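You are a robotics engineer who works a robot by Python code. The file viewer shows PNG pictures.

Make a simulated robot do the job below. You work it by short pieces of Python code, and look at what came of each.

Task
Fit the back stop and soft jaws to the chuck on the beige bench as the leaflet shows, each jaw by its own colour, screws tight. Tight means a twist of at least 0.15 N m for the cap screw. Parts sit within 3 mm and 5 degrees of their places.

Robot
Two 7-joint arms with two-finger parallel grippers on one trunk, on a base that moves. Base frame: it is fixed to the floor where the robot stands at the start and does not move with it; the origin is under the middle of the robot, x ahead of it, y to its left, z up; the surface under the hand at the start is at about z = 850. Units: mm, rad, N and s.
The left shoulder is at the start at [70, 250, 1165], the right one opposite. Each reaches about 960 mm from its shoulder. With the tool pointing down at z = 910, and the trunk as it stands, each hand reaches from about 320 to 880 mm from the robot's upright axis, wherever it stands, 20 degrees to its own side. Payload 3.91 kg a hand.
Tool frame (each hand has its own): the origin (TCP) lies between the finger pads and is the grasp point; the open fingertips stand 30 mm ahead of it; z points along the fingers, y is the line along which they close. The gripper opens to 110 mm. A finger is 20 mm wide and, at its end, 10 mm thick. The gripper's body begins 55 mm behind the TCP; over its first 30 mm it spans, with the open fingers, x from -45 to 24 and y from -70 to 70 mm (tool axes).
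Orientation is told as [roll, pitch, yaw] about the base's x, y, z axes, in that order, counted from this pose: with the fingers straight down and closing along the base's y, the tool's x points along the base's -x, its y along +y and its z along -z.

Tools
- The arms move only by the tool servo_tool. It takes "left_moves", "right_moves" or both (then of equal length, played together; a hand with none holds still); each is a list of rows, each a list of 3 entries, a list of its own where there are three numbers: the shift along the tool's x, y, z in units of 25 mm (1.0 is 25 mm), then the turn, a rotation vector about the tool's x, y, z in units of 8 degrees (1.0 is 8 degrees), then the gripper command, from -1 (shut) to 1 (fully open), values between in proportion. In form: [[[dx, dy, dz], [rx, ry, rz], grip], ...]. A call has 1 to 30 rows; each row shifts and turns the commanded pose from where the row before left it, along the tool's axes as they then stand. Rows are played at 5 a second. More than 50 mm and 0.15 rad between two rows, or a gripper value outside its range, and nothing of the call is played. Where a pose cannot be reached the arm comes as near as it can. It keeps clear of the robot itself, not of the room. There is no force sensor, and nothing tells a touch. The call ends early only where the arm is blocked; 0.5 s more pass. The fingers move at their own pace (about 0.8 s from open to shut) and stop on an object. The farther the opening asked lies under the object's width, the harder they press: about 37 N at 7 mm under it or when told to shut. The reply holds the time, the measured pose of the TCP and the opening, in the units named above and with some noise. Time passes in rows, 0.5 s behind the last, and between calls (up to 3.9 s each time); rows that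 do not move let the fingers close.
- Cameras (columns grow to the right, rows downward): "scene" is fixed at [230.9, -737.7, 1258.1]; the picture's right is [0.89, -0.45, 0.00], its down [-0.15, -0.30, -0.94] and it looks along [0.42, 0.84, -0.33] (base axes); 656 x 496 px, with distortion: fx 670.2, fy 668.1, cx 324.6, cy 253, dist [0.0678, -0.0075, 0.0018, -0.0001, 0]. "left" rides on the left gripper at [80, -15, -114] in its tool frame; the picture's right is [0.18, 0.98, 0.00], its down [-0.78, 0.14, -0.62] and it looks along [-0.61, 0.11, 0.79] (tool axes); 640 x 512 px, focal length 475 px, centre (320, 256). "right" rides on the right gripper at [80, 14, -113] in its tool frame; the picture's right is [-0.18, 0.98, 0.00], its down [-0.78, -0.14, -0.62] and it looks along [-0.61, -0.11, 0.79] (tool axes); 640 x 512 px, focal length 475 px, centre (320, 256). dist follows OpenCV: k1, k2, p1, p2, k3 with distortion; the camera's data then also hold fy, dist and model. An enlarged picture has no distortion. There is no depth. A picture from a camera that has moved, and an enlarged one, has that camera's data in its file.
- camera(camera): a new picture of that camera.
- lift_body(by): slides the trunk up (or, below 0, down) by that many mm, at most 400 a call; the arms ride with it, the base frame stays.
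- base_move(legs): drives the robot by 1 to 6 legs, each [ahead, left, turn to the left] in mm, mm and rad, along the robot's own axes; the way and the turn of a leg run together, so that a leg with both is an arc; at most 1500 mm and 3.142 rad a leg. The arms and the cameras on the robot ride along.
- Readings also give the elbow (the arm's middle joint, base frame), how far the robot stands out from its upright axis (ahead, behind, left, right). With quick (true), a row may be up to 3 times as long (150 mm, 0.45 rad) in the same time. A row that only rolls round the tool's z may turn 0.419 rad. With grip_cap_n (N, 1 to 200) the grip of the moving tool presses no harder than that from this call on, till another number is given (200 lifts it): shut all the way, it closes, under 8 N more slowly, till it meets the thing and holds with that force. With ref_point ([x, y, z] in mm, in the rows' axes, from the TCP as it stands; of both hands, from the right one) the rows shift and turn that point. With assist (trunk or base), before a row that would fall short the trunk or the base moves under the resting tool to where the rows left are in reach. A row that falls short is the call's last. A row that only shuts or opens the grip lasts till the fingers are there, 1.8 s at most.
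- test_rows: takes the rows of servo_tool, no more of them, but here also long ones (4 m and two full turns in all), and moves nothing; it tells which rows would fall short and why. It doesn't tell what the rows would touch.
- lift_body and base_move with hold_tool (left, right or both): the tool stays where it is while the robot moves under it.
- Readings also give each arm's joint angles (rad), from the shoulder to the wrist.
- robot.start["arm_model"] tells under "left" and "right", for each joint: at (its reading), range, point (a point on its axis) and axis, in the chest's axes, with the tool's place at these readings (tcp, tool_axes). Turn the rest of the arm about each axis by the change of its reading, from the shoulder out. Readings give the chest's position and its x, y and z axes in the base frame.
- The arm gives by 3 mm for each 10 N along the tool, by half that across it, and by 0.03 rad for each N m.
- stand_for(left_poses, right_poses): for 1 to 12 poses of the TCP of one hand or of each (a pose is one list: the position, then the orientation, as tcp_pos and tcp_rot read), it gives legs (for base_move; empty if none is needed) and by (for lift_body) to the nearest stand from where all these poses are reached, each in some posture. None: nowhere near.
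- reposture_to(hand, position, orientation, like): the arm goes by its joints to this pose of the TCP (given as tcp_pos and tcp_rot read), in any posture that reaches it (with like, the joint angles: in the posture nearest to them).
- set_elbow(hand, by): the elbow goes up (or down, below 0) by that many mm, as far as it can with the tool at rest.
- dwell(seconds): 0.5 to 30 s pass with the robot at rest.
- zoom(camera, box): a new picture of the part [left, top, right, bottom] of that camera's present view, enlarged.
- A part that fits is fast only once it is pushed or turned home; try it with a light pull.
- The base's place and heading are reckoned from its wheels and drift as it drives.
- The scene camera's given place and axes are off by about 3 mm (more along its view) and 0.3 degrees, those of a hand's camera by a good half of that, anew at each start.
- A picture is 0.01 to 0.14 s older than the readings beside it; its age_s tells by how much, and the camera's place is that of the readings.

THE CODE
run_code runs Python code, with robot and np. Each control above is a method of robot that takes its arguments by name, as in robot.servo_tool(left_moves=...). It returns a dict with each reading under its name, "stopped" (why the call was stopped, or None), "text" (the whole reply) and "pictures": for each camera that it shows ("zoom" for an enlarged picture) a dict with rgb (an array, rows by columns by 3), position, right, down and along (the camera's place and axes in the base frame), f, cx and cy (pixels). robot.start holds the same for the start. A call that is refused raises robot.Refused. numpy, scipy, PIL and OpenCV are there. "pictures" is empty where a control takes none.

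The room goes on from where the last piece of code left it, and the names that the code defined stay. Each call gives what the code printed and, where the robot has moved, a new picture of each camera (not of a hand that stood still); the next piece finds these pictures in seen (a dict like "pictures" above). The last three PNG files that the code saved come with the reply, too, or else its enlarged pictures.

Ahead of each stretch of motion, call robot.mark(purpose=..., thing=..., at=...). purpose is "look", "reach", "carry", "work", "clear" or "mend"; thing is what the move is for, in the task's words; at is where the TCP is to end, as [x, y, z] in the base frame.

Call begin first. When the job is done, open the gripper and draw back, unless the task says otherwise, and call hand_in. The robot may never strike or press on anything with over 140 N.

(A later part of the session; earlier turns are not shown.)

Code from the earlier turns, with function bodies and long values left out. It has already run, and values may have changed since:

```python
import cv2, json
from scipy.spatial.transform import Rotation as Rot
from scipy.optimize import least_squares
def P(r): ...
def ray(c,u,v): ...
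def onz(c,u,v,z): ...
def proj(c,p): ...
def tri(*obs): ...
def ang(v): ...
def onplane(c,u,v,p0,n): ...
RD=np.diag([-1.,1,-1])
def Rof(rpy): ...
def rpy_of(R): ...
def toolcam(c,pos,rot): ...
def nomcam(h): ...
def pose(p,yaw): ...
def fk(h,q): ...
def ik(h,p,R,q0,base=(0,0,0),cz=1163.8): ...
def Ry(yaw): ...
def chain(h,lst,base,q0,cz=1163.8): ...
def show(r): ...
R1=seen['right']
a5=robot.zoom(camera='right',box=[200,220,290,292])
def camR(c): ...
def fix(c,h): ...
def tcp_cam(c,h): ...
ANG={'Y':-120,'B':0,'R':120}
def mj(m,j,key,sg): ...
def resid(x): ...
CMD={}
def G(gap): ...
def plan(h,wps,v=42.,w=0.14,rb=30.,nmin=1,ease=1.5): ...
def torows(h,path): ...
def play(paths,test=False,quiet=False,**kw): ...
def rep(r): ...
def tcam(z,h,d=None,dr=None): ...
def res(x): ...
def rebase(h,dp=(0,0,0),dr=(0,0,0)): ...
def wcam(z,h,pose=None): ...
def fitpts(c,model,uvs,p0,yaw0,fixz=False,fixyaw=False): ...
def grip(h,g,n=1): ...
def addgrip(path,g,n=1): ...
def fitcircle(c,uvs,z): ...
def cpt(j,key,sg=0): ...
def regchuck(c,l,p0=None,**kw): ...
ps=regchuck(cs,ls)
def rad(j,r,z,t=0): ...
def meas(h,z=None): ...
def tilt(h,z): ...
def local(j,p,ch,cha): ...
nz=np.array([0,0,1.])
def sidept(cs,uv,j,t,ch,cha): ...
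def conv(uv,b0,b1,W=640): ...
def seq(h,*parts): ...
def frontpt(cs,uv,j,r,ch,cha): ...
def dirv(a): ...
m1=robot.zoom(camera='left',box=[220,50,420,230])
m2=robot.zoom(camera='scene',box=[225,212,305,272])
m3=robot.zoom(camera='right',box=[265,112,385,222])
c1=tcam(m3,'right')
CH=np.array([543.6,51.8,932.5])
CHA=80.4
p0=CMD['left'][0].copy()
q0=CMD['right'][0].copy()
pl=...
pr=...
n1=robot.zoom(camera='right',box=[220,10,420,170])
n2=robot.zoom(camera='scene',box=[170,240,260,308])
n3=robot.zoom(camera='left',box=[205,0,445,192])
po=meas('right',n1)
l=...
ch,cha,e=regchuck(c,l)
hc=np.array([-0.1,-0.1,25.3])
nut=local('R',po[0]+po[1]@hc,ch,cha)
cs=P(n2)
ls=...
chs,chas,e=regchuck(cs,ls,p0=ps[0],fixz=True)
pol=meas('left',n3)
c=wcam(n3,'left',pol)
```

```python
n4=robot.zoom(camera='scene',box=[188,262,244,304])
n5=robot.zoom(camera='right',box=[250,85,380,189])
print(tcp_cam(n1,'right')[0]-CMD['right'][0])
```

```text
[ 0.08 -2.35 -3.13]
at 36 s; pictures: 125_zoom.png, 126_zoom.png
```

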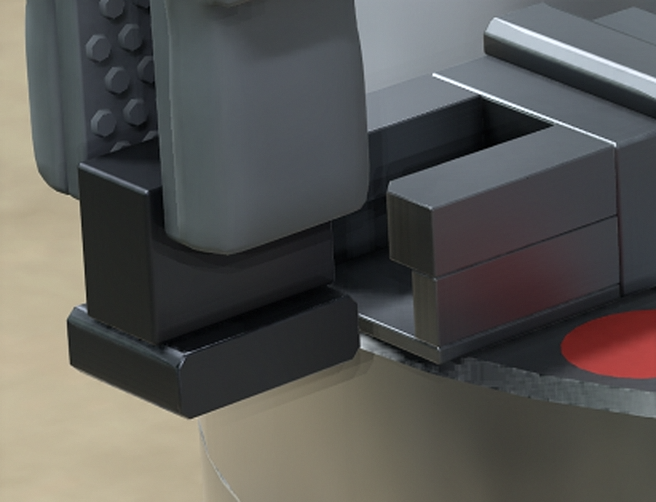

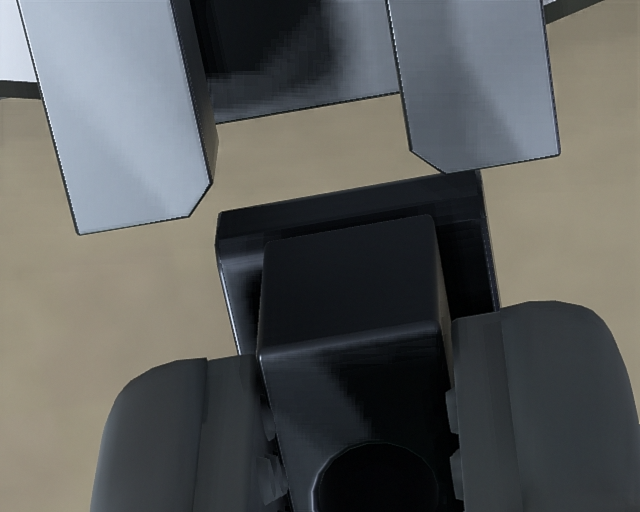

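```python
cs=P(n4)
ls=[('R','mid',1,616,147),('R','mid',-1,432,74),('R','out',1,432,211),('R','slot',1,556,124),('R','slot',-1,483,95),('R','so',1,388,183)]
chs,chas,e=fitpts(cs,[cpt(j,k,sg) for j,k,sg,u,v in ls],[(u,v) for j,k,sg,u,v in ls],ps[0],80.1,fixz=True,fixyaw=True);print(chs,chas,e)
for nm,uv,t in[('floor top',(440,350),15.7),('floor bot',(440,364),15.7),('lip',(435,278),15.7),('neck top rear',(147,193),6.9),('neck top rear far',(79,165),-4.9),('neck bot rear',(157,344),6.9),('neck bot front',(334,285),6.9),('head bot rear',(190,419),10.4),('head top rear',(185,357),10.4),('head front top',(354,301),10.4),('head front bot',(354,361),10.4),('head bot rear far',(71,367),-8.4)]:
    print(nm,sidept(cs,uv,'R',t,chs,chas))
c=wcam(n5,'right',po)
for zc in(932.5,933.5,934.5):
    A,B,S1,S2=[onz(c,*p,zc+17.44) for p in[(77,235),(561,155),(211,184),(410,151)]];F1,F2=[onz(c,*p,zc+1.4) for p in[(216,123),(398,92)]]
    d=dirv(200.4);n=dirv(290.4);M=(A+B)/2
    print(zc,'w',np.linalg.norm(A-B),'floor r',(F1-M)@d+84.54)
    ztop=po[0][2]-25.3
    N1,N2=[onz(c,*p,ztop) for p in[(258,354),(441,323)]];print('  nut front r',((N1+N2)/2-M)@d+84.54,'t',((N1+N2)/2-M)@n,'top',ztop-zc,'w',np.linalg.norm(N1-N2))
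```

```text
[540.78  48.88 933.55] 80.09999021485679 1.7
floor top [84.44 15.7   1.4 ]
floor bot [84.54 15.7  -0.17]
lip [84.59 15.7   9.65]
neck top rear [114.13   6.9   25.41]
neck top rear far [113.96  -4.9   25.28]
neck bot rear [114.13   6.9    8.63]
neck bot front [91.13  6.9   8.34]
head bot rear [113.13  10.4    0.92]
head top rear [113.25  10.4    7.91]
head front top [91.29 10.4   7.55]
head front bot [91.73 10.4   0.85]
head bot rear far [114.26  -8.4    1.67]
932.5 w 32.17981808183012 floor r 84.47723276331894
  nut front r 90.8702065320266 t 1.1134060583151282 top 26.0 w 11.930149159325914
933.5 w 31.960818533021115 floor r 84.5170624875133
  nut front r 91.27099740774443 t 1.0271534986992819 top 25.0 w 11.930149159325914
934.5 w 31.741818984212113 floor r 84.5568922117077
  nut front r 91.67178828346232 t 0.9409009390834158 top 24.0 w 11.930149159325914
at 36 s; pictures: none, as the robot has not moved
```

```python
d=dirv(200.4);t=dirv(290.4);p0=CMD['right'][0].copy();o=-1.0*t+[0,0,0.75]
pr=plan('right',[(p0-d*3+o,-160.0,-1),(p0-d*31.1+o,-160.0,-1)],v=4.5,rb=1)
gp=np.array([560.6,216.7,901])+30*dirv(24.55)
pl=plan('left',[(gp,24.85,G(41))],v=12,nmin=len(pr)-2)
pl=addgrip(addgrip(pl,G(29)),-1)
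robot.mark(purpose='work',thing='T-nut into the red slot (right hand); left hand grips the blue jaw',at=pr[-1][0].tolist())
r=play({'left':pl,'right':pr})
o1=robot.zoom(camera='right',box=[220,50,420,230])
o2=robot.zoom(camera='scene',box=[196,252,252,294])
o3=robot.zoom(camera='left',box=[190,30,450,290])
```

```text
t 38.1 stopped None trunk [-600.0, 340.0] base [46.7, -6.0, 0.322]
left cmd [587.89 229.16 901.  ] 24.9 err [-0.99  1.24  2.3 ] [-0.  1. -7.] gap 29.6 q [ 1.39  0.42 -1.51  1.64  1.4  -1.57  1.33]
right cmd [474.92  27.33 984.55] -160.0 err [-0.22 -2.13 -1.55] [ 6. -2.  7.] gap 11.3 q [ 1.78  0.64 -1.76  2.25 -1.49  1.41  1.55]
at 38 s; pictures: scene, right, left, 128_zoom.png, 129_zoom.png, 130_zoom.png
```

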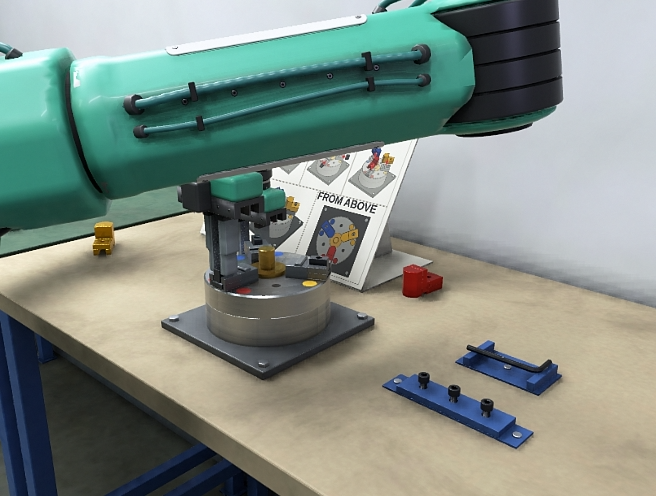

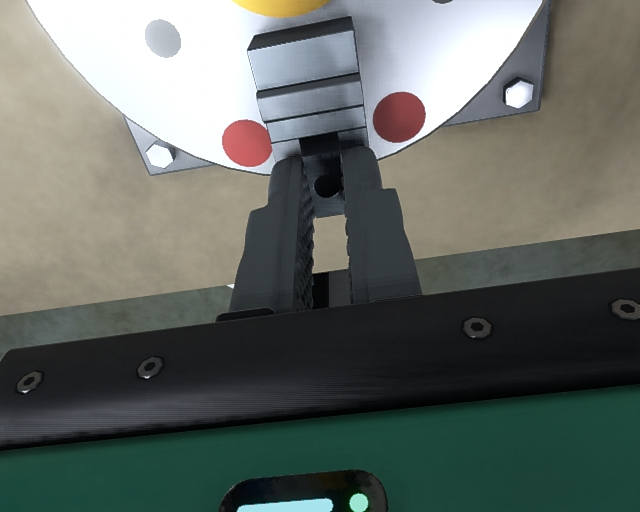

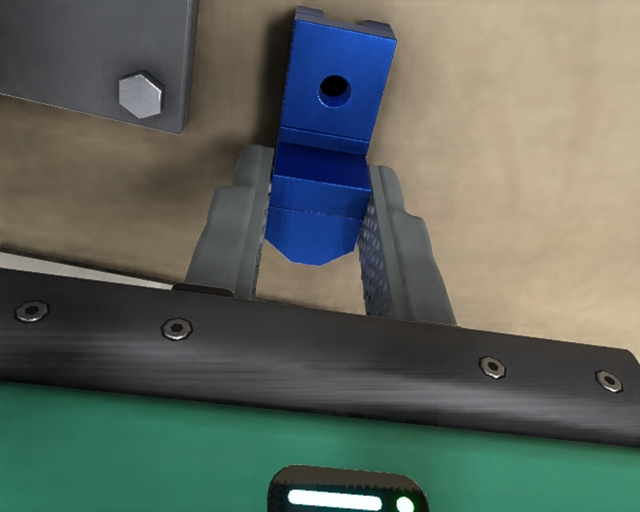

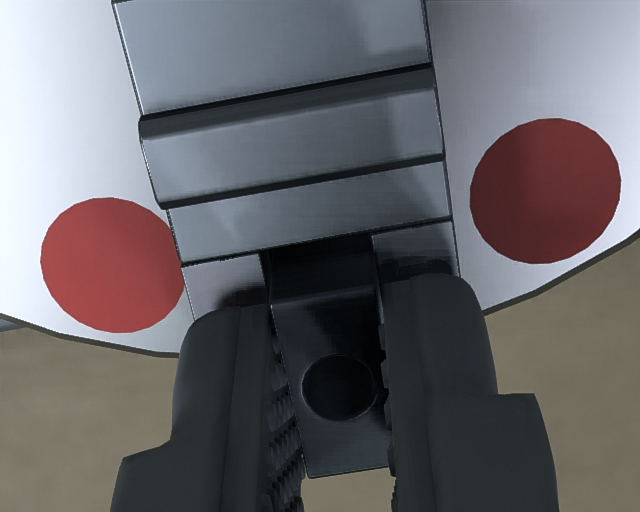

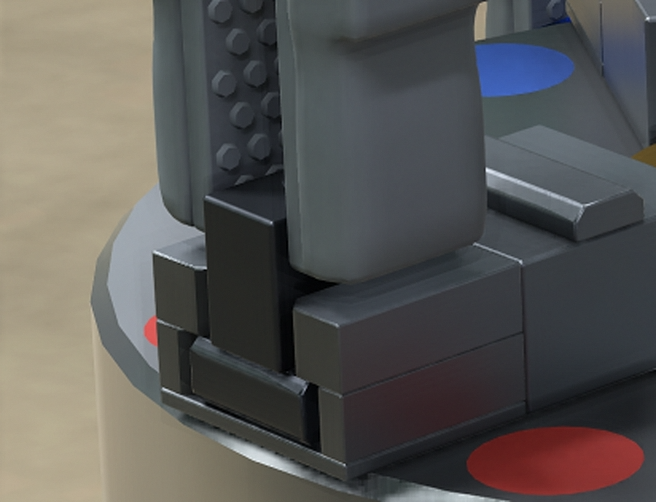

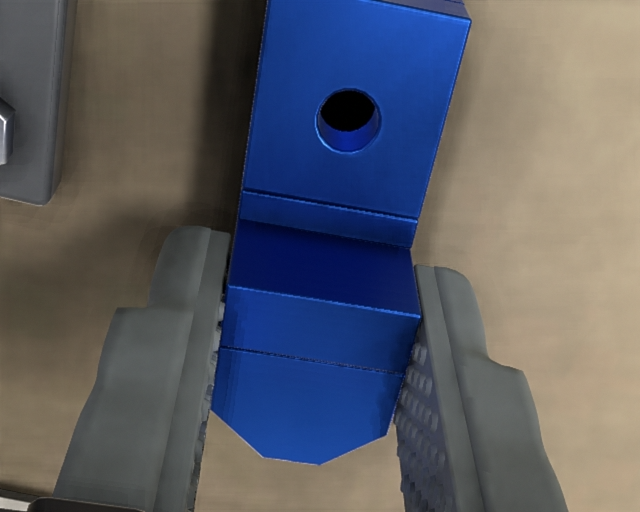

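```python
cs=P(o2)
ls=[('R','mid',1,523,263),('R','out',1,338,327),('R','out',-1,153,253),('R','dot',1,555,460)]
chs,chas,e=fitpts(cs,[cpt(j,k,sg) for j,k,sg,u,v in ls],[(u,v) for j,k,sg,u,v in ls],ps[0],80.1,fixz=True,fixyaw=True);print(chs,chas,e)
for nm,uv,t in[('neck top rear',(273,224),5.9),('far',(205,197),-5.9),('out',(338,327),15.7),('out far',(153,253),-15.7)]: print(nm,sidept(cs,uv,'R',t,chs,chas))
c=wcam(o1,'right',meas('right',o1))
A,B=[onz(c,*p,950.4) for p in[(182,265),(453,217)]];N=onz(c,339,388,959.2);M=(A+B)/2;print('nut r',(N-M)@dirv(200.4)+59.59,(N-M)@dirv(290.4),np.linalg.norm(A-B))
# jaw model: x outward from the hole, y CCW, z up from the base
JM={'hole':(0,0,19.3),'out':(17.72,14.75,19.3),'seam':(-13.95,14.75,19.3),'stepb':(-19.4,14.75,19.3),'step':(-19.6,14.75,41.5),'tseam':(-30.25,14.75,41.5),'sh':(-42.65,14.75,41.5),'nose':(-51.0,4.85,41.5)}
def jpt(k,sg): x,y,z=JM[k];return (x,sg*y,z)
def regjaw(c,l,p0,yaw0,**kw): return fitpts(c,[jpt(k,sg) for k,sg,u,v in l],[(u,v) for k,sg,u,v in l],p0,yaw0,**kw)
lb=[('hole',0,348,121),('out',-1,471,18),('seam',1,242,190),('seam',-1,417,219),('stepb',1,238,218),('stepb',-1,412,248),('step',1,227,286),('step',-1,422,316),('tseam',1,219,347),('tseam',-1,404,374),('sh',1,211,409),('sh',-1,387,434),('nose',1,263,457),('nose',-1,320,464)]
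c=wcam(o3,'left',(np.array([0,0,0.]),Ry(0)));print('jaw in hand',regjaw(c,lb,(-30,0,-51),180))
# red jaw, from the earlier right-camera picture
c=fix(a5,'right')
lr=[('nose',-1,222,220),('nose',1,287,214),('sh',-1,171,268),('sh',1,361,254),('tseam',-1,190,332),('tseam',1,378,317),('step',-1,204,384),('step',1,391,370),('out',-1,274,470),('out',1,448,456)]
print('red',regjaw(c,lr,(818,65,850),13,fixz=True),onz(fix(R1,'right'),281,192,851))
```

```text
[540.76  49.08 933.55] 80.09999458287045 1.81
neck top rear [84.75  5.9  26.42]
far [84.54 -5.9  26.33]
out [84.49 15.7  17.33]
out far [ 84.54 -15.7   17.34]
nut r 74.03995451304883 0.14163728753564536 31.720791105474998
jaw in hand (array([-30.94,  -0.17, -51.22]), np.float64(180.1377859943177), 0.84)
red (array([820.12,  69.65, 850.  ]), np.float64(14.073928440416116), 0.68) [716.    97.98 851.  ]
at 38 s; pictures: none, as the robot has not moved
```

```python
q1=CMD['right'][0]-dirv(200.4)*1.1
RG=np.array([821,71,0])-35.3*dirv(14)
pr=seq('right',lambda:plan('right',[(q1,-160,-1)],nmin=2),lambda:grip('right',-1),lambda:grip('right',G(24),2),
   lambda:plan('right',[(q1+[0,0,42],-160,G(24)),((620,-80,1025),-205,G(36)),((785,-15,990),-250,G(48)),((RG[0],RG[1],945),-256,G(48))],rb=40))
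p0=CMD['left'][0].copy()
pl=plan('left',[(p0+[0,-3,135],5,-1),(rad('B',41.1,1040),-92,-1),(rad('B',41.1,1018),-99.4,-1)],rb=35,w=0.115)
print(len(pl),len(pr),play({'left':pl,'right':pr},test=True))
for a,b in zip(pl,pr): print(a[0],round(a[3]),b[0],round(b[3]))
```

```text
21 21 every row is in reach
[587.89 228.86 914.53] 23 [475.44  27.52 984.55] -160
[587.89 227.96 955.11] 17 [475.95  27.71 984.55] -160
[587.89 227.06 995.69] 11 [475.95  27.71 984.55] -160
[ 586.84  222.78 1020.34] 5 [475.95  27.71 984.55] -160
[ 584.9   215.62 1029.57] -2 [475.95  27.71 984.55] -160
[ 582.69  207.63 1034.19] -8 [475.95  27.71 997.62] -160
[ 580.34  199.19 1036.38] -14 [ 490.8    16.61 1024.19] -165
[ 577.91  190.48 1037.07] -21 [ 514.78   -1.32 1026.13] -172
[ 575.45  181.7  1037.33] -27 [ 538.76  -19.25 1025.87] -180
[ 572.99  172.91 1037.59] -34 [ 562.73  -37.18 1025.62] -187
[ 570.54  164.12 1037.85] -40 [ 586.71  -55.11 1025.36] -195
[ 568.08  155.34 1038.12] -46 [ 611.27  -68.19 1024.16] -202
[ 565.62  146.55 1038.38] -53 [ 637.13  -70.58 1020.89] -210
[ 563.16  137.76 1038.64] -59 [ 664.26  -62.57 1015.61] -217
[ 560.71  128.98 1038.9 ] -65 [ 691.72  -51.75 1009.79] -225
[ 558.26  120.23 1039.08] -72 [ 719.18  -40.93 1003.96] -232
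[ 555.88  111.71 1038.75] -78 [746.65 -30.11 998.14] -240
[ 553.59  103.55 1037.66] -85 [772.54 -13.95 989.18] -247
[ 551.51   96.11 1034.97] -91 [785.61  17.26 971.26] -252
[ 550.45   92.32 1024.31] -97 [786.49  51.16 951.57] -255
[ 550.45   92.32 1018.  ] -99 [786.75  62.46 945.  ] -256
at 38 s; pictures: scene
```

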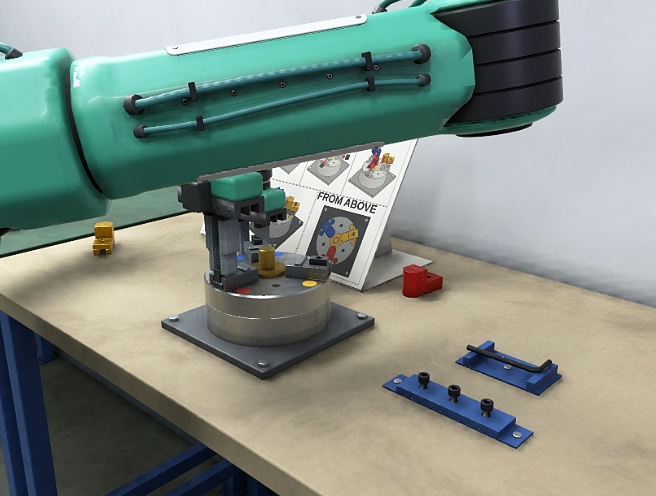

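```python
pr=seq('right',lambda:plan('right',[(q1,-160,-1)],nmin=2),lambda:grip('right',-1),lambda:grip('right',G(24),2),
   lambda:plan('right',[(q1+[0,0,42],-160,G(24)),((620,-80,1025),-205,G(36)),((785,-15,990),-250,G(48)),((RG[0]+1,RG[1]-4,945),-256,G(48))],rb=40))
robot.mark(purpose='carry',thing='blue soft jaw (left hand); right hand seats the last T-nut and reaches for the red jaw',at=pl[-1][0].tolist())
r=play({'left':pl,'right':pr})
p1=robot.zoom(camera='left',box=[170,0,490,256])
p2=robot.zoom(camera='scene',box=[200,195,340,300])
p3=robot.zoom(camera='right',box=[190,30,450,238])
```

```text
t 42.9 stopped None trunk [-600.0, 340.0] base [46.7, -6.1, 0.322]
left cmd [ 550.45   92.32 1018.  ] -99.4 err [0.15 0.38 0.5 ] [ 7. -0. -0.] gap 29.6 q [ 1.53  0.17 -1.42  1.71  1.55 -1.72 -0.53]
right cmd [787.75  58.46 945.  ] -256.0 err [0.95 0.04 0.2 ] [ 3. -5.  4.] gap 47.3 q [ 1.66  0.45 -1.82  1.23 -1.43  1.4   2.39]
at 43 s; pictures: scene, right, left, 135_zoom.png, 136_zoom.png, 137_zoom.png
```

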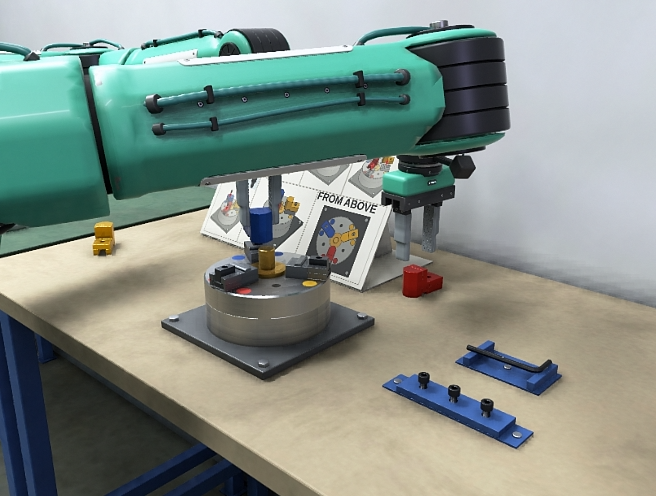

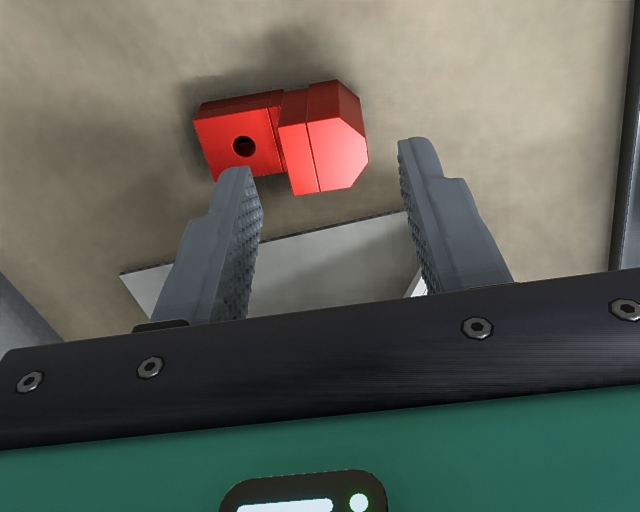

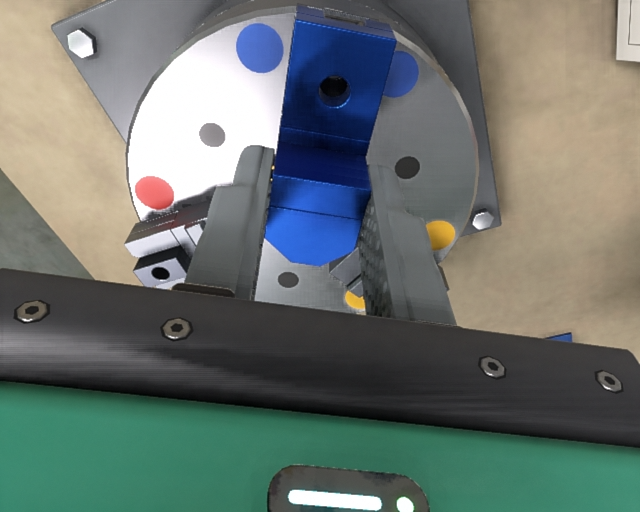

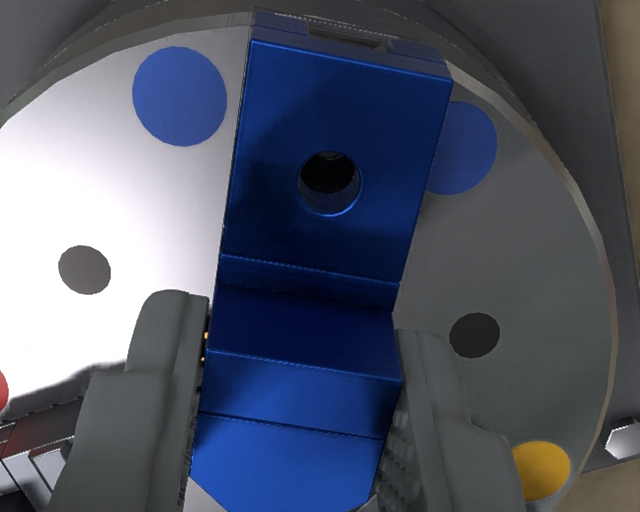

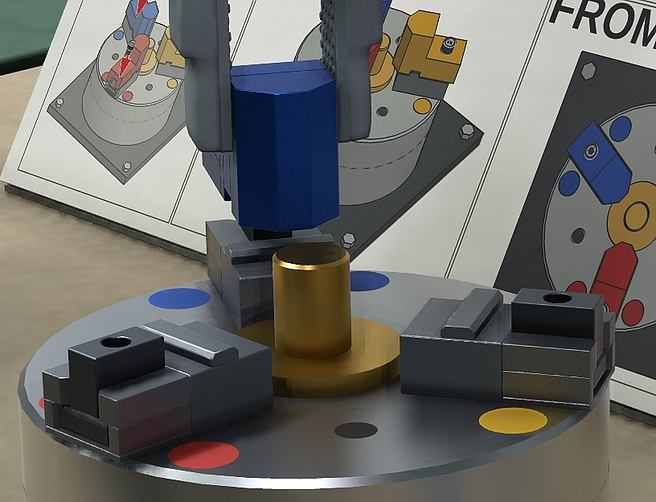

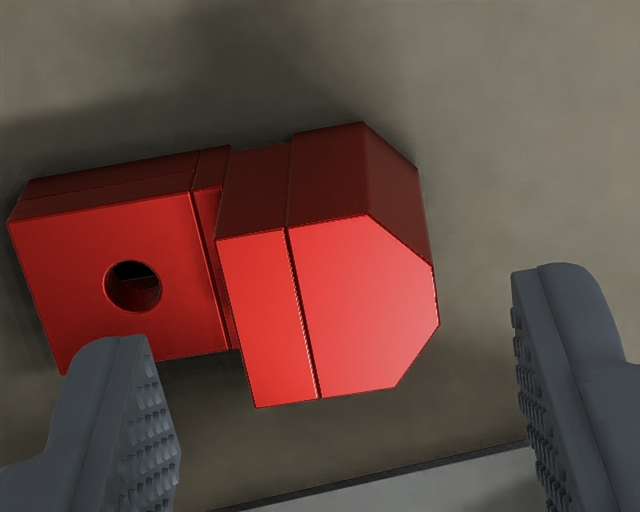

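```python
def blob(z,uv,rad_px):
    """sub-pixel outline of a round spot near uv"""
    im=cv2.GaussianBlur(P(z)['rgb'].astype(np.float32),(0,0),0.8);pts=[]
    for a in np.linspace(0,2*np.pi,48,endpoint=False):
        rr=np.arange(0.55*rad_px,1.45*rad_px,0.25);x=(uv[0]+rr*np.cos(a)).astype(np.float32);y=(uv[1]+rr*np.sin(a)).astype(np.float32)
        if x.min()<1 or y.min()<1 or x.max()>im.shape[1]-2 or y.max()>im.shape[0]-2: continue
        v=cv2.remap(im,x[None],y[None],cv2.INTER_LINEAR)[0];g=np.linalg.norm(v[4:]-v[:-4],axis=1);i=np.argmax(g)+2
        pts.append((x[i],y[i]))
    return pts
def spot(c,uv,rad_px,z):
    pp=np.array([onz(c,*p,z) for p in blob(c,uv,rad_px)])[:,:2];c0=onz(c,*uv,z)[:2]
    s=least_squares(lambda x:np.linalg.norm(pp-x[:2],axis=1)-x[2],np.r_[c0,np.median(np.linalg.norm(pp-c0,axis=1))],loss='cauchy',f_scale=0.15)
    return s.x,proj(c,[s.x[0],s.x[1],z])
po=meas('left',p1);print(tilt('left',p1),tilt('right',p3))
pw=robot.zoom(camera='left',box=[110,0,510,320]);c=wcam(pw,'left',po)
l=[]
for j,k,sg,rp in[('B','dot',1,37),('B','dark',1,20),('B','dark',-1,19),('R','dot',-1,28),('R','dark',1,15),('Y','dot',1,24),('B','dot',-1,36)]:
    x,uv=spot(c,proj(c,CH+Rot.from_euler('z',np.radians(CHA)).as_matrix()@cpt(j,k,sg)),rp,932.5);print(j,k,sg,x,uv);l.append((j,k,sg,*uv))
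ch,cha,e=regchuck(c,l[:5]);print(ch,cha,e);print(regchuck(c,l))
c=wcam(p1,'left',po)
lb2=[('hole',0,330,183),('out',1,251,41),('out',-1,453,81),('seam',1,221,254),('seam',-1,399,284),('step',1,206,350),('step',-1,403,381),('tseam',1,199,412),('tseam',-1,385,439),('sh',1,191,474)]
jp,ja,e=regjaw(c,lb2,rad('B',72,967),80);print('jaw',local('B',jp,ch,cha),ja-cha,e)
print('by grip',local('B',po[0]+po[1]@RD@np.array([-30.94,-0.17,-51.22]),ch,cha),np.degrees(rpy_of(po[1])[2])+180.14-cha)
por=meas('right',p3);c=wcam(p3,'right',por)
lr=[('hole',0,133,286),('out',-1,7,222),('seam',-1,192,192),('step',-1,216,240),('step',1,256,408),('tseam',-1,286,228),('tseam',1,320,398),('sh',-1,367,214),('sh',1,396,387),('nose',-1,432,266),('nose',1,440,325)]
rp_,ra,e=regjaw(c,lr,(821,71,850),14);print('red',rp_,ra,e)
p4=robot.zoom(camera='scene',box=[230,215,290,260])
```

```text
[ 6.3  0.7 -1.2] [ 3.6 -5.7  3.6]
B dot 1 [527.07 121.55   9.39] [239.31  77.91]
B dark 1 [503.79  85.04   5.75] [163.36 215.8 ]
B dark -1 [592.33  70.45   5.81] [475.19 268.13]
R dot -1 [472.44  55.09   9.23] [ 71.15 308.54]
R dark 1 [535.31   1.28   5.79] [284.6  447.43]
Y dot 1 [612.37  32.33   9.3 ] [522.35 376.64]
B dot -1 [582.12 112.47   9.4 ] [456.41 119.06]
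[543.86  52.06 932.33] 80.57414569627333 0.48
(array([543.85,  52.1 , 932.29]), np.float64(80.63323612564943), 0.47)
jaw [71.48  0.1  33.93] 0.053008443156286944 0.9
by grip [72.05  0.33 34.64] 0.09711505445778812
red [822.08  70.67 849.83] 14.007006952118832 0.65
at 43 s; pictures: 139_zoom.png, 140_zoom.png
```

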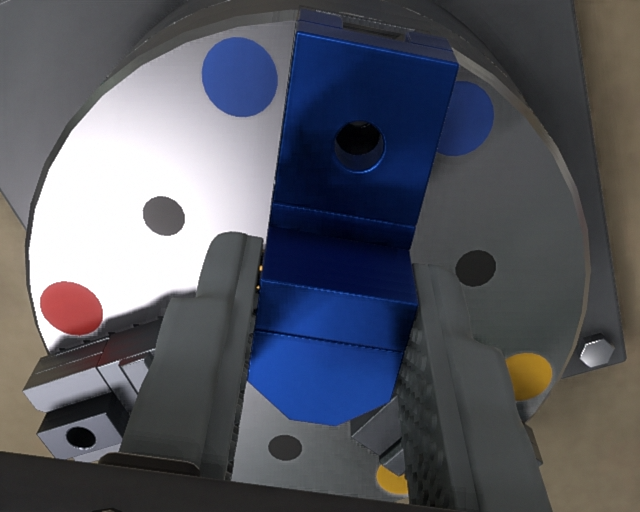

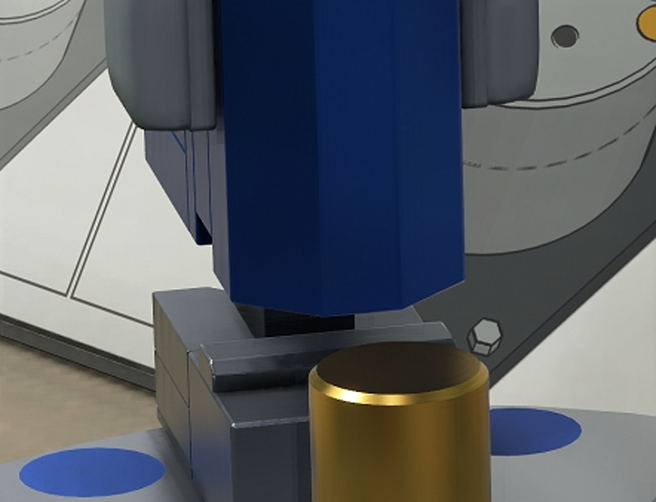

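```python
p0=CMD['left'][0].copy();o=dirv(80.5)*0.2-dirv(170.5)*0.2
pl=plan('left',[(p0+o+[0,0,-4],-99.45,-1),(p0+o+[0,0,-18.8],-99.45,-1)],v=3.2,rb=1)
gp=rp_-35.3*dirv(14);gp[2]=904.5
pr=plan('right',[((gp[0],gp[1],925),-256.2,G(46)),(gp,-256.2,G(43))],v=12,rb=8,nmin=len(pl)-2)
pr=addgrip(addgrip(pr,G(31)),-1)
robot.mark(purpose='carry',thing='blue soft jaw onto its master jaw (left hand); right hand grips the red jaw',at=pl[-1][0].tolist())
r=play({'left':pl,'right':pr})
q1_=robot.zoom(camera='left',box=[110,0,510,320])
q2=robot.zoom(camera='scene',box=[230,215,290,260])
q3=robot.zoom(camera='right',box=[130,70,450,326])
```

```text
t 45.4 stopped None trunk [-604.0, 336.0] base [46.7, -6.0, 0.322]
left cmd [550.68  92.49 999.2 ] -99.4 err [-0.18 -0.09  2.4 ] [ 3.  0. -2.] gap 29.6 q [ 1.51  0.17 -1.44  1.71  1.52 -1.7  -0.53]
right cmd [787.83  62.13 904.5 ] -256.2 err [ 0.17 -1.83 -0.1 ] [ 3. -3.  7.] gap 31.2 q [ 1.61  0.43 -1.83  1.2  -1.45  1.34  2.39]
at 45 s; pictures: scene, right, left, 142_zoom.png, 143_zoom.png, 144_zoom.png
```

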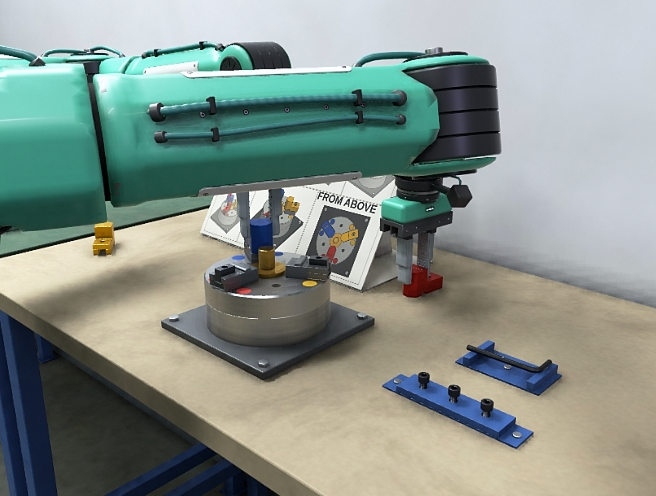

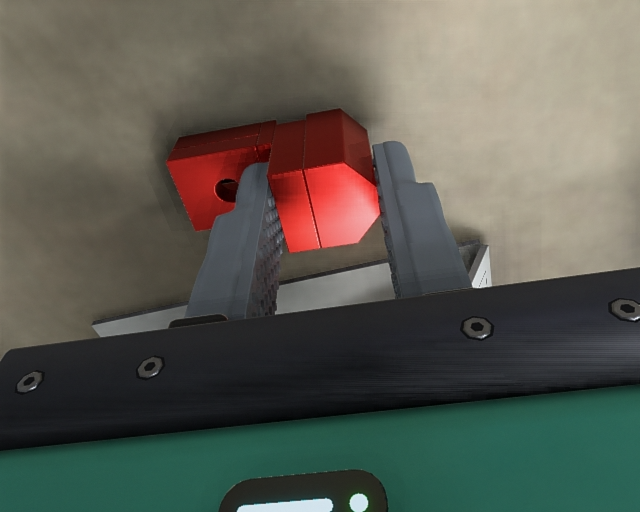

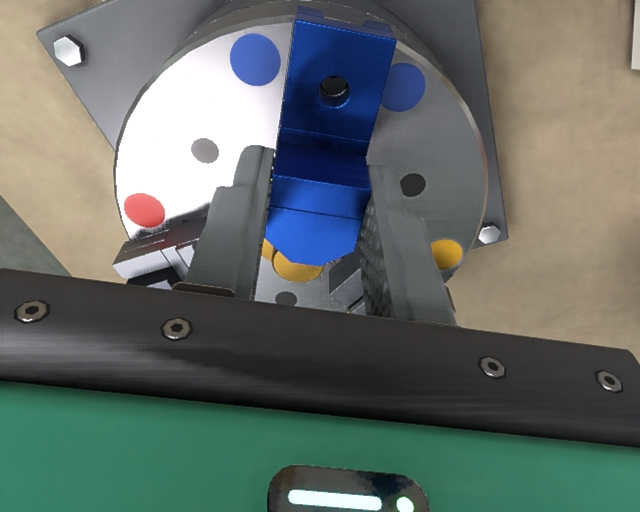

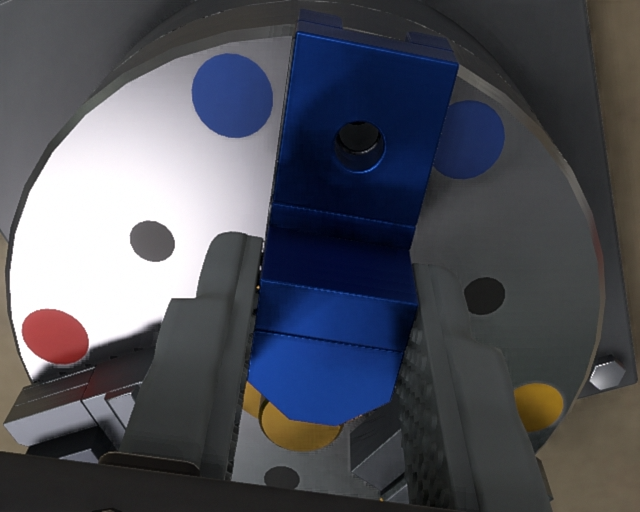

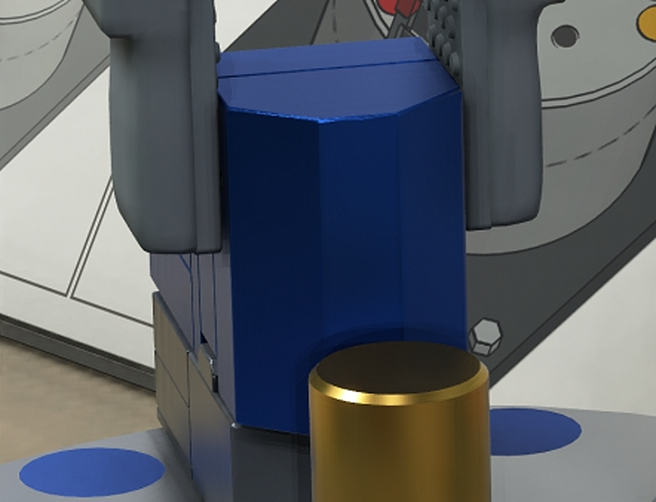

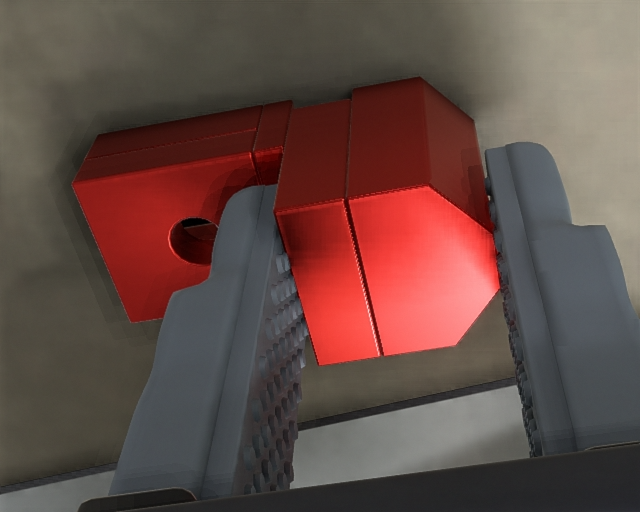

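```python
def autochuck(z,h,items,po=None):
    po=meas(h,z) if po is None else po;c=wcam(z,h,po);l=[]
    for j,k,sg in items:
        p=CH+Rot.from_euler('z',np.radians(CHA)).as_matrix()@cpt(j,k,sg);uv=proj(c,p);rr=9.35 if k=='dot' else 5.8
        for it in range(2):
            rp=np.mean([np.linalg.norm(proj(c,p+rr*dirv(a))-proj(c,p)) for a in(0,90,180,270)])
            x,uv=spot(c,uv,rp,CH[2])
        print('  ',j,k,sg,x,uv);l.append((j,k,sg,*uv))
    return regchuck(c,l),l
(ch,cha,e),_=autochuck(q1_,'left',[('B','dot',1),('B','dark',1),('B','dark',-1),('R','dot',-1),('B','dot',-1)]);print(ch,cha,e)
po=meas('left',q1_);print('blue jaw',local('B',po[0]+po[1]@RD@np.array([-30.94,-0.17,-51.22]),ch,cha))
lr=[('out',-1,71,184),('out',1,132,323),('seam',-1,254,153),('step',-1,275,211),('step',1,319,365),('tseam',-1,345,200),('tseam',1,381,356),('sh',-1,428,185),('sh',1,456,344),('nose',-1,494,235),('nose',1,499,290)]
c=wcam(q3,'right',(np.zeros(3),Ry(0)));RJH=regjaw(c,lr,(0,-35,-54.5),-90);print('red in hand',RJH)
CH=np.array([543.7,52.1,932.4]);CHA=80.5
YG=np.array([390.9,473.9,0])+30*dirv(73.7)
p0=CMD['left'][0].copy();q0=CMD['right'][0].copy()
pl=seq('left',lambda:grip('left',G(44),2),lambda:plan('left',[(p0+[0,0,55],-99.4,G(44)),((415,460,1010),-105,G(48)),((YG[0],YG[1],945),-106.3,G(48))],rb=25,v=36))
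pr=plan('right',[(q0+[0,-8,50],-255,-1),((750,-10,1020),-232,-1),((600,-5,1052),-140,-1),(rad('R',36.7,1046),-76,-1),(rad('R',36.7,1021),-69.7,-1)],rb=30,w=0.142)
print(len(pl),len(pr),play({'left':pl,'right':pr},test=True))
for i,b in enumerate(pr): print(pl[min(i,len(pl)-1)][0],b[0],round(b[3]))
```

```text
B dot 1 [527.57 122.17   9.25] [231.97  96.55]
   B dark 1 [504.54  86.21   5.71] [151.88 241.1 ]
   B dark -1 [591.78  71.58   5.73] [483.26 295.88]
   R dot -1 [473.54  56.79   9.18] [ 55.03 336.8 ]
   B dot -1 [581.83 113.02   9.24] [464.63 140.55]
[543.87  51.96 929.81] 80.4999170136387 0.53
blue jaw [72.15  0.21 18.24]
red in hand (array([  1.06, -35.48, -54.37]), np.float64(-89.81722120026969), 0.92)
18 26 every row is in reach
[550.68  92.49 999.2 ] [787.83  59.99 917.85] -256
[550.68  92.49 999.2 ] [784.14  48.64 956.15] -253
[ 550.68   92.49 1010.9 ] [771.67  26.74 982.47] -245
[ 549.18   96.56 1045.12] [ 758.75    5.49 1004.27] -237
[ 537.74  127.56 1049.98] [ 745.89   -4.68 1016.33] -229
[ 525.65  160.29 1046.05] [ 733.06   -8.37 1022.68] -222
[ 513.57  193.02 1042.11] [ 720.24   -9.01 1026.35] -214
[ 501.49  225.75 1038.17] [ 707.43   -8.58 1029.08] -206
[ 489.4   258.48 1034.24] [ 694.62   -8.15 1031.81] -198
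[ 477.32  291.21 1030.3 ] [ 681.81   -7.73 1034.55] -190
[ 465.23  323.93 1026.36] [ 669.     -7.3  1037.28] -182
[ 453.15  356.66 1022.43] [ 656.19   -6.87 1040.01] -174
[ 441.07  389.39 1018.49] [ 643.38   -6.45 1042.75] -167
[ 428.98  422.12 1014.56] [ 630.57   -6.02 1045.48] -159
[ 417.16  454.17 1007.47] [ 617.92   -5.11 1047.88] -151
[408.57 477.5  983.36] [ 605.64   -3.1  1049.51] -143
[401.63 496.4  954.59] [ 593.72   -0.03 1050.41] -135
[399.32 502.69 945.  ] [ 582.15    4.1  1050.58] -127
[399.32 502.69 945.  ] [ 570.9     9.2  1050.07] -119
[399.32 502.69 945.  ] [ 559.77   14.63 1049.34] -112
[399.32 502.69 945.  ] [ 548.64   20.06 1048.6 ] -104
[399.32 502.69 945.  ] [ 537.51   25.5  1047.86] -96
[399.32 502.69 945.  ] [ 526.56   30.84 1046.62] -88
[399.32 502.69 945.  ] [ 516.33   35.83 1043.42] -80
[399.32 502.69 945.  ] [ 509.32   39.25 1031.39] -72
[399.32 502.69 945.  ] [ 509.32   39.25 1021.  ] -70
at 45 s; pictures: scene
```

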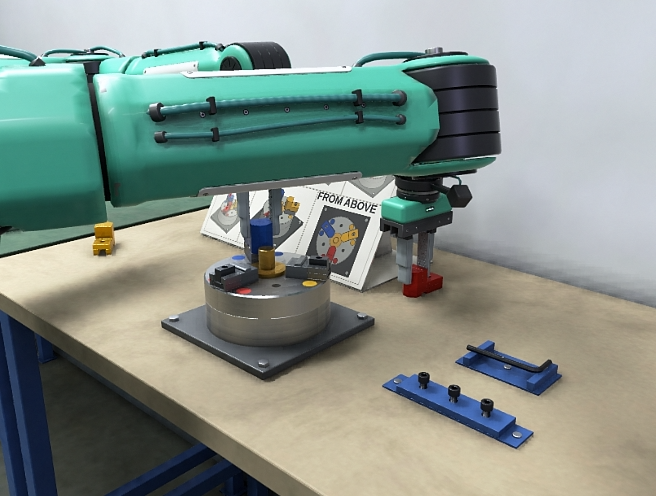

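```python
pr=plan('right',[(q0+[0,-8,50],-255,-1),((750,-10,1020),-232,-1),((600,-5,1052),-140,-1),(rad('R',36.5,1046,-2),-76,-1),(rad('R',36.5,1022,-2),-69.8,-1)],rb=30,w=0.142)
robot.mark(purpose='carry',thing='red soft jaw (right hand); left hand leaves the blue jaw for the yellow jaw',at=pr[-1][0].tolist())
r=play({'left':pl,'right':pr})
s1=robot.zoom(camera='right',box=[90,0,530,330])
s2=robot.zoom(camera='scene',box=[195,215,305,298])
s3=robot.zoom(camera='left',box=[190,50,450,258])
```

```text
t 51.8 stopped None trunk [-604.0, 336.0] base [46.7, -6.0, 0.322]
left cmd [399.32 502.69 945.  ] -106.3 err [0.38 2.01 1.7 ] [-4.  1. -3.] gap 47.6 q [ 1.36  1.24 -1.41  2.03  1.49 -1.57 -1.38]
right cmd [ 508.81   41.19 1022.  ] -69.8 err [-1.01  0.11 -1.2 ] [-1. -4. -4.] gap 31.2 q [ 1.73  0.63 -1.62  2.13 -1.45  1.54 -0.11]
at 52 s; pictures: scene, right, left, 149_zoom.png, 150_zoom.png, 151_zoom.png
```

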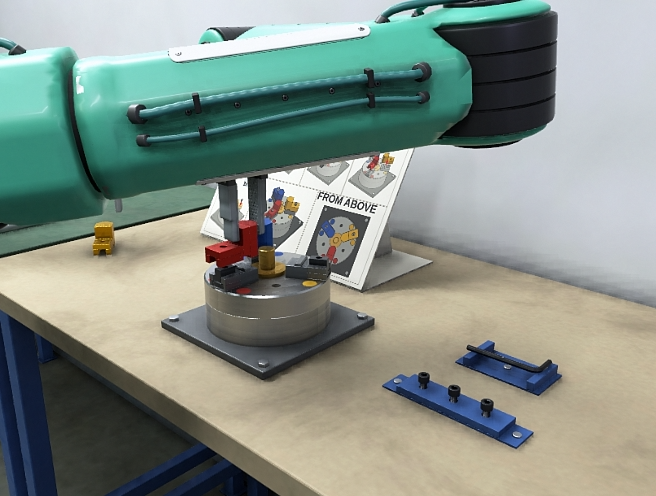

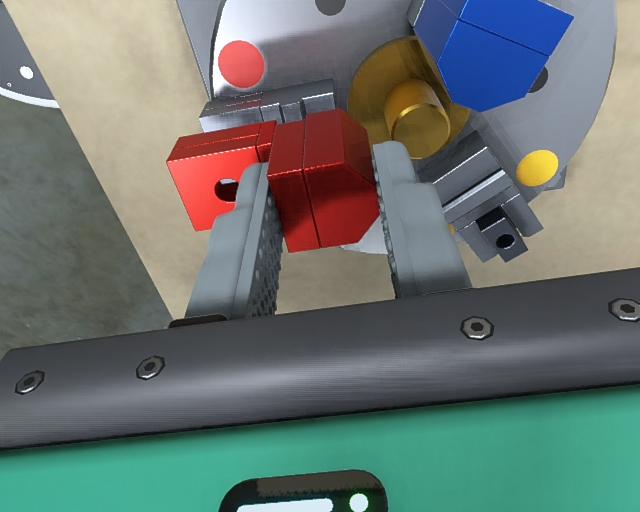

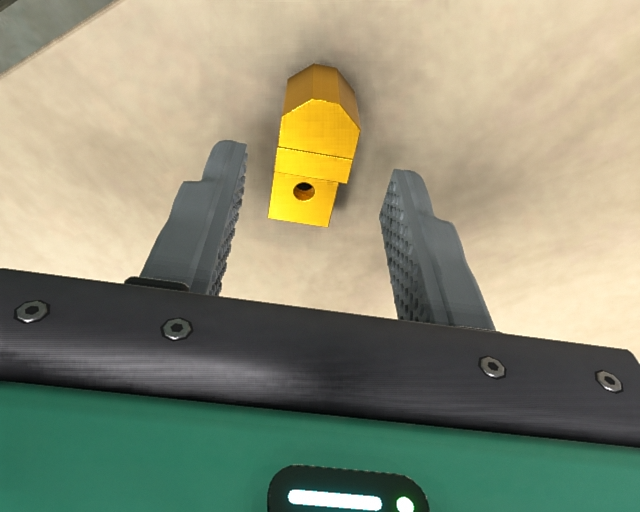

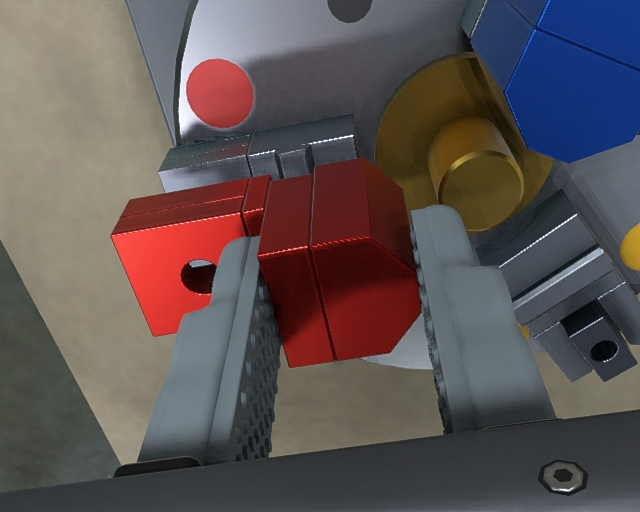

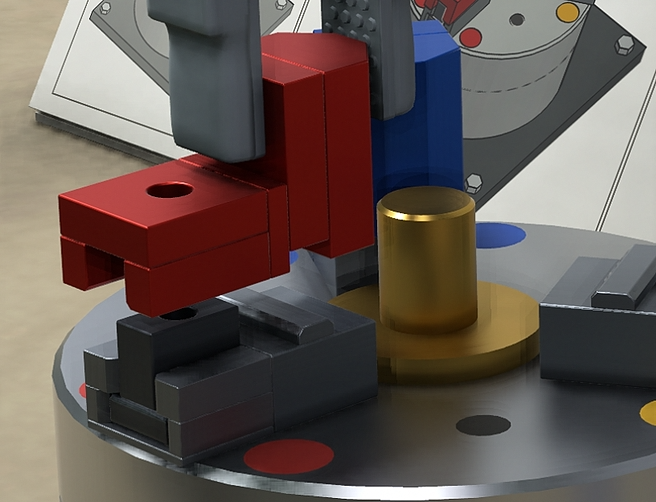

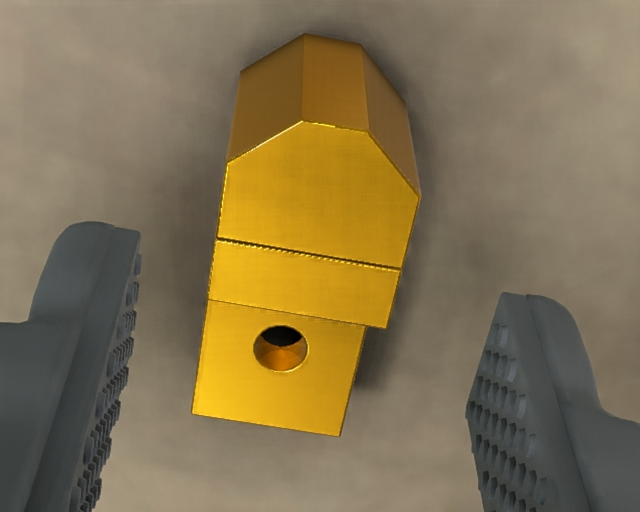

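```python
s4=robot.zoom(camera='right',box=[180,20,400,196])
s5=robot.zoom(camera='right',box=[420,110,600,270])
s6=robot.zoom(camera='scene',box=[200,235,270,300])
pol=meas('left',s3);c=wcam(s3,'left',pol);print(tilt('left',s3),tilt('right',s1))
ly=[('hole',0,281,349),('out',-1,192,414),('out',1,340,436),('step',-1,208,298),('step',1,386,328),('tseam',-1,217,238),('tseam',1,402,269),('sh',-1,227,163),('sh',1,420,198),('nose',-1,302,121),('nose',1,368,131)]
yp,ya,e=regjaw(c,ly,(391,474,850),-106);print('yellow',yp,ya,e)
```

```text
[-4.3  1.  -2.4] [-0.6 -3.7 -2.9]
yellow [389.98 472.21 848.5 ] -106.6679157740141 0.74
at 52 s; pictures: 153_zoom.png, 154_zoom.png, 155_zoom.png
```

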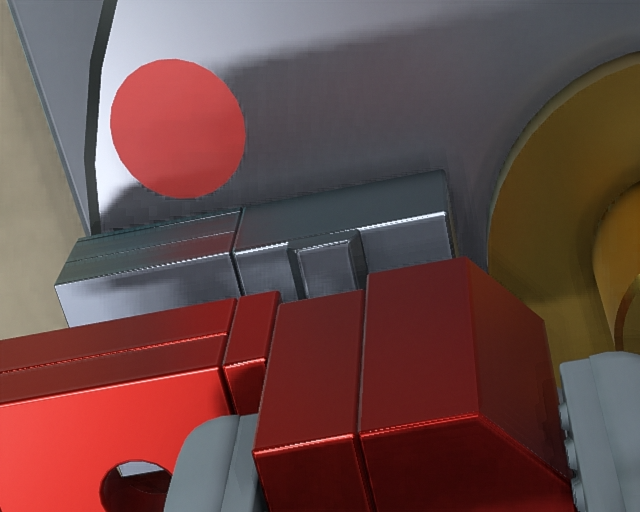

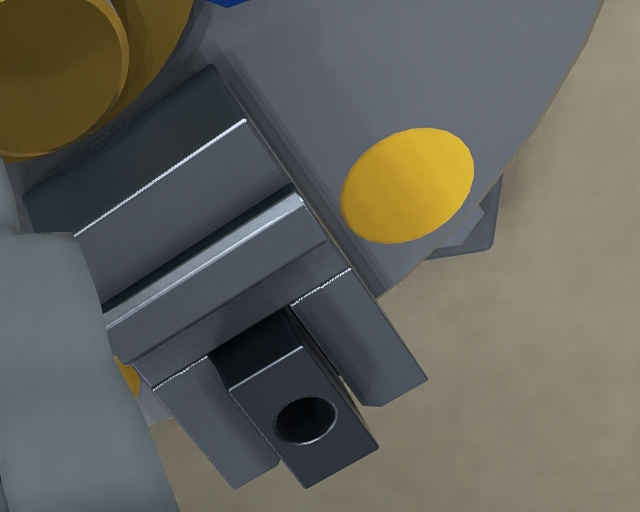

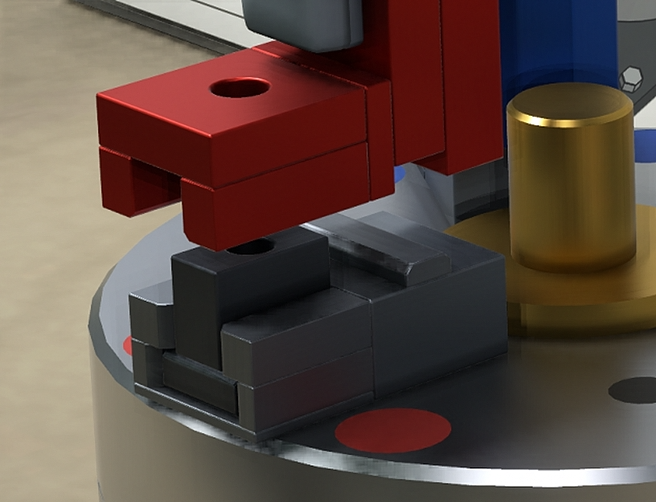

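```python
JM.update({'outb':(17.72,14.75,0),'seamb':(-13.95,14.75,0),'shb':(-42.65,14.75,0),'gob':(-19.6,14.75,0),'gib':(-30.25,14.75,0),'noseb':(-51.0,4.85,0)})
def Rz(a): return Rot.from_euler('z',np.radians(a)).as_matrix()
def joint(j,views,x0):
    """views: (camera, chuck obs, jaw obs, is_scene). Returns the jaw's pose in the master jaw's frame"""
    grp=sorted(set(v[3] for v in views))
    def f(x):
        out=[]
        for c,lc,lj,g in views:
            o=x[4+4*grp.index(g):8+4*grp.index(g)];C0=o[:3];A=o[3]
            for jj,k,sg,u,v in lc: out+=list(proj(c,C0+Rz(A)@cpt(jj,k,sg))-(u,v))
            for k,sg,u,v in lj: out+=list(proj(c,C0+Rz(A+ANG[j])@(x[:3]+Rz(x[3])@np.array(jpt(k,sg))))-(u,v))
        return out
    init=list(x0)
    for g in grp: init+=list(ps[0])+[80.1] if g=='s' else list(CH)+[CHA]
    s=least_squares(f,init,loss='soft_l1');print('rms',np.sqrt(np.mean(s.fun**2)).round(2),'chuck',s.x[4:]);return s.x[:4]
po=meas('right',s4)
V=[(wcam(s4,'right',po),[('R','tin',-1,446,212),('R','bin',-1,443,170),('R','mid',-1,233,253),('R','out',-1,55,286),('R','dot',-1,178,128)],
    [('seamb',-1,238,298),('gob',-1,279,291),('gib',-1,367,276),('shb',-1,469,257),('step',-1,254,453),('tseam',-1,358,434),('sh',-1,479,416),('seam',-1,222,368)],'h'),
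   (wcam(s5,'right',po),[('Y','tin',1,246,120),('Y','bin',1,213,65),('Y','mid',1,351,268),('Y','out',1,427,379),('Y','out',-1,235,489),('Y','mid',-1,153,389),('Y','dot',1,408,185)],[],'h'),
   (wcam(s1,'right',po),[],[('out',-1,111,236),('out',1,154,336),('step',1,289,367),('tseam',1,333,361),('sh',1,391,353)],'h'),
   (P(s6),[('R','tin',1,505,254),('R','bin',1,508,353),('R','mid',1,371,298),('R','out',1,252,344),('R','out',-1,129,293),('R','dot',1,393,430)],
    [('out',1,211,135),('out',-1,96,94),('seam',1,366,86),('hole',0,239,87),('outb',1,217,251),('shb',1,504,156),('gob',1,395,192),('gib',1,445,175)],'s')]
print('both',joint('R',V,[72,0,34,0]));print('hand',joint('R',V[:3],[72,0,34,0]))
c=wcam(s5,'right',po);ch,cha,e=regchuck(c,V[1][1]);print(ch,cha,e,'yellow nut',local('Y',onz(c,306,420,ch[2]+25.7),ch,cha),[local('Y',onz(c,*p,ch[2]+25.7),ch,cha) for p in[(230,390),(303,347),(379,448),(306,489)]])
```

```text
rms 1.25 chuck [543.1   52.49 934.61  80.36 540.28  47.85 934.26  80.43]
both [71.21 -0.88 33.92 -0.02]
rms 1.22 chuck [543.11  52.5  934.64  80.36]
hand [71.34 -0.73 33.42 -0.17]
[543.24  52.18 934.29] 80.48752979626926 0.65 yellow nut [72.31 -0.36 25.7 ] [array([60.48, -6.  , 25.7 ]), array([60.59,  5.18, 25.7 ]), array([83.89,  5.28, 25.7 ]), array([83.94, -6.32, 25.7 ])]
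at 52 s; pictures: none, as the robot has not moved
```

```python
p0=CMD['right'][0].copy();o=dirv(200.4)*0.85+dirv(290.4)*0.8
pr=plan('right',[(p0+o+[0,0,-4],-69.75,-1),(p0+o+[0,0,-18.5],-69.75,-1)],v=3.2,rb=1)
gp=yp-30.5*dirv(ya);gp[2]=899.5
pl=plan('left',[(gp,-106.5,G(41))],v=12,nmin=len(pr)-2)
pl=addgrip(addgrip(pl,G(29)),-1)
robot.mark(purpose='carry',thing='red soft jaw onto its master jaw (right hand); left hand grips the yellow jaw',at=pr[-1][0].tolist())
r=play({'left':pl,'right':pr})
t1=robot.zoom(camera='right',box=[150,40,400,240])
t2=robot.zoom(camera='scene',box=[200,235,270,300])
t3=robot.zoom(camera='left',box=[190,80,450,288])
```

```text
t 54.0 stopped None trunk [-604.0, 336.0] base [46.7, -6.0, 0.322]
left cmd [398.73 501.43 899.5 ] -106.5 err [-0.33  1.67  0.7 ] [-2.  1. -0.] gap 29.4 q [ 1.28  1.22 -1.44  2.02  1.42 -1.48 -1.38]
right cmd [ 508.29   40.14 1003.5 ] -69.8 err [ 1.01 -1.14  1.2 ] [-4.  1. -2.] gap 31.2 q [ 1.7   0.64 -1.64  2.14 -1.48  1.53 -0.11]
at 54 s; pictures: scene, right, left, 157_zoom.png, 158_zoom.png, 159_zoom.png
```

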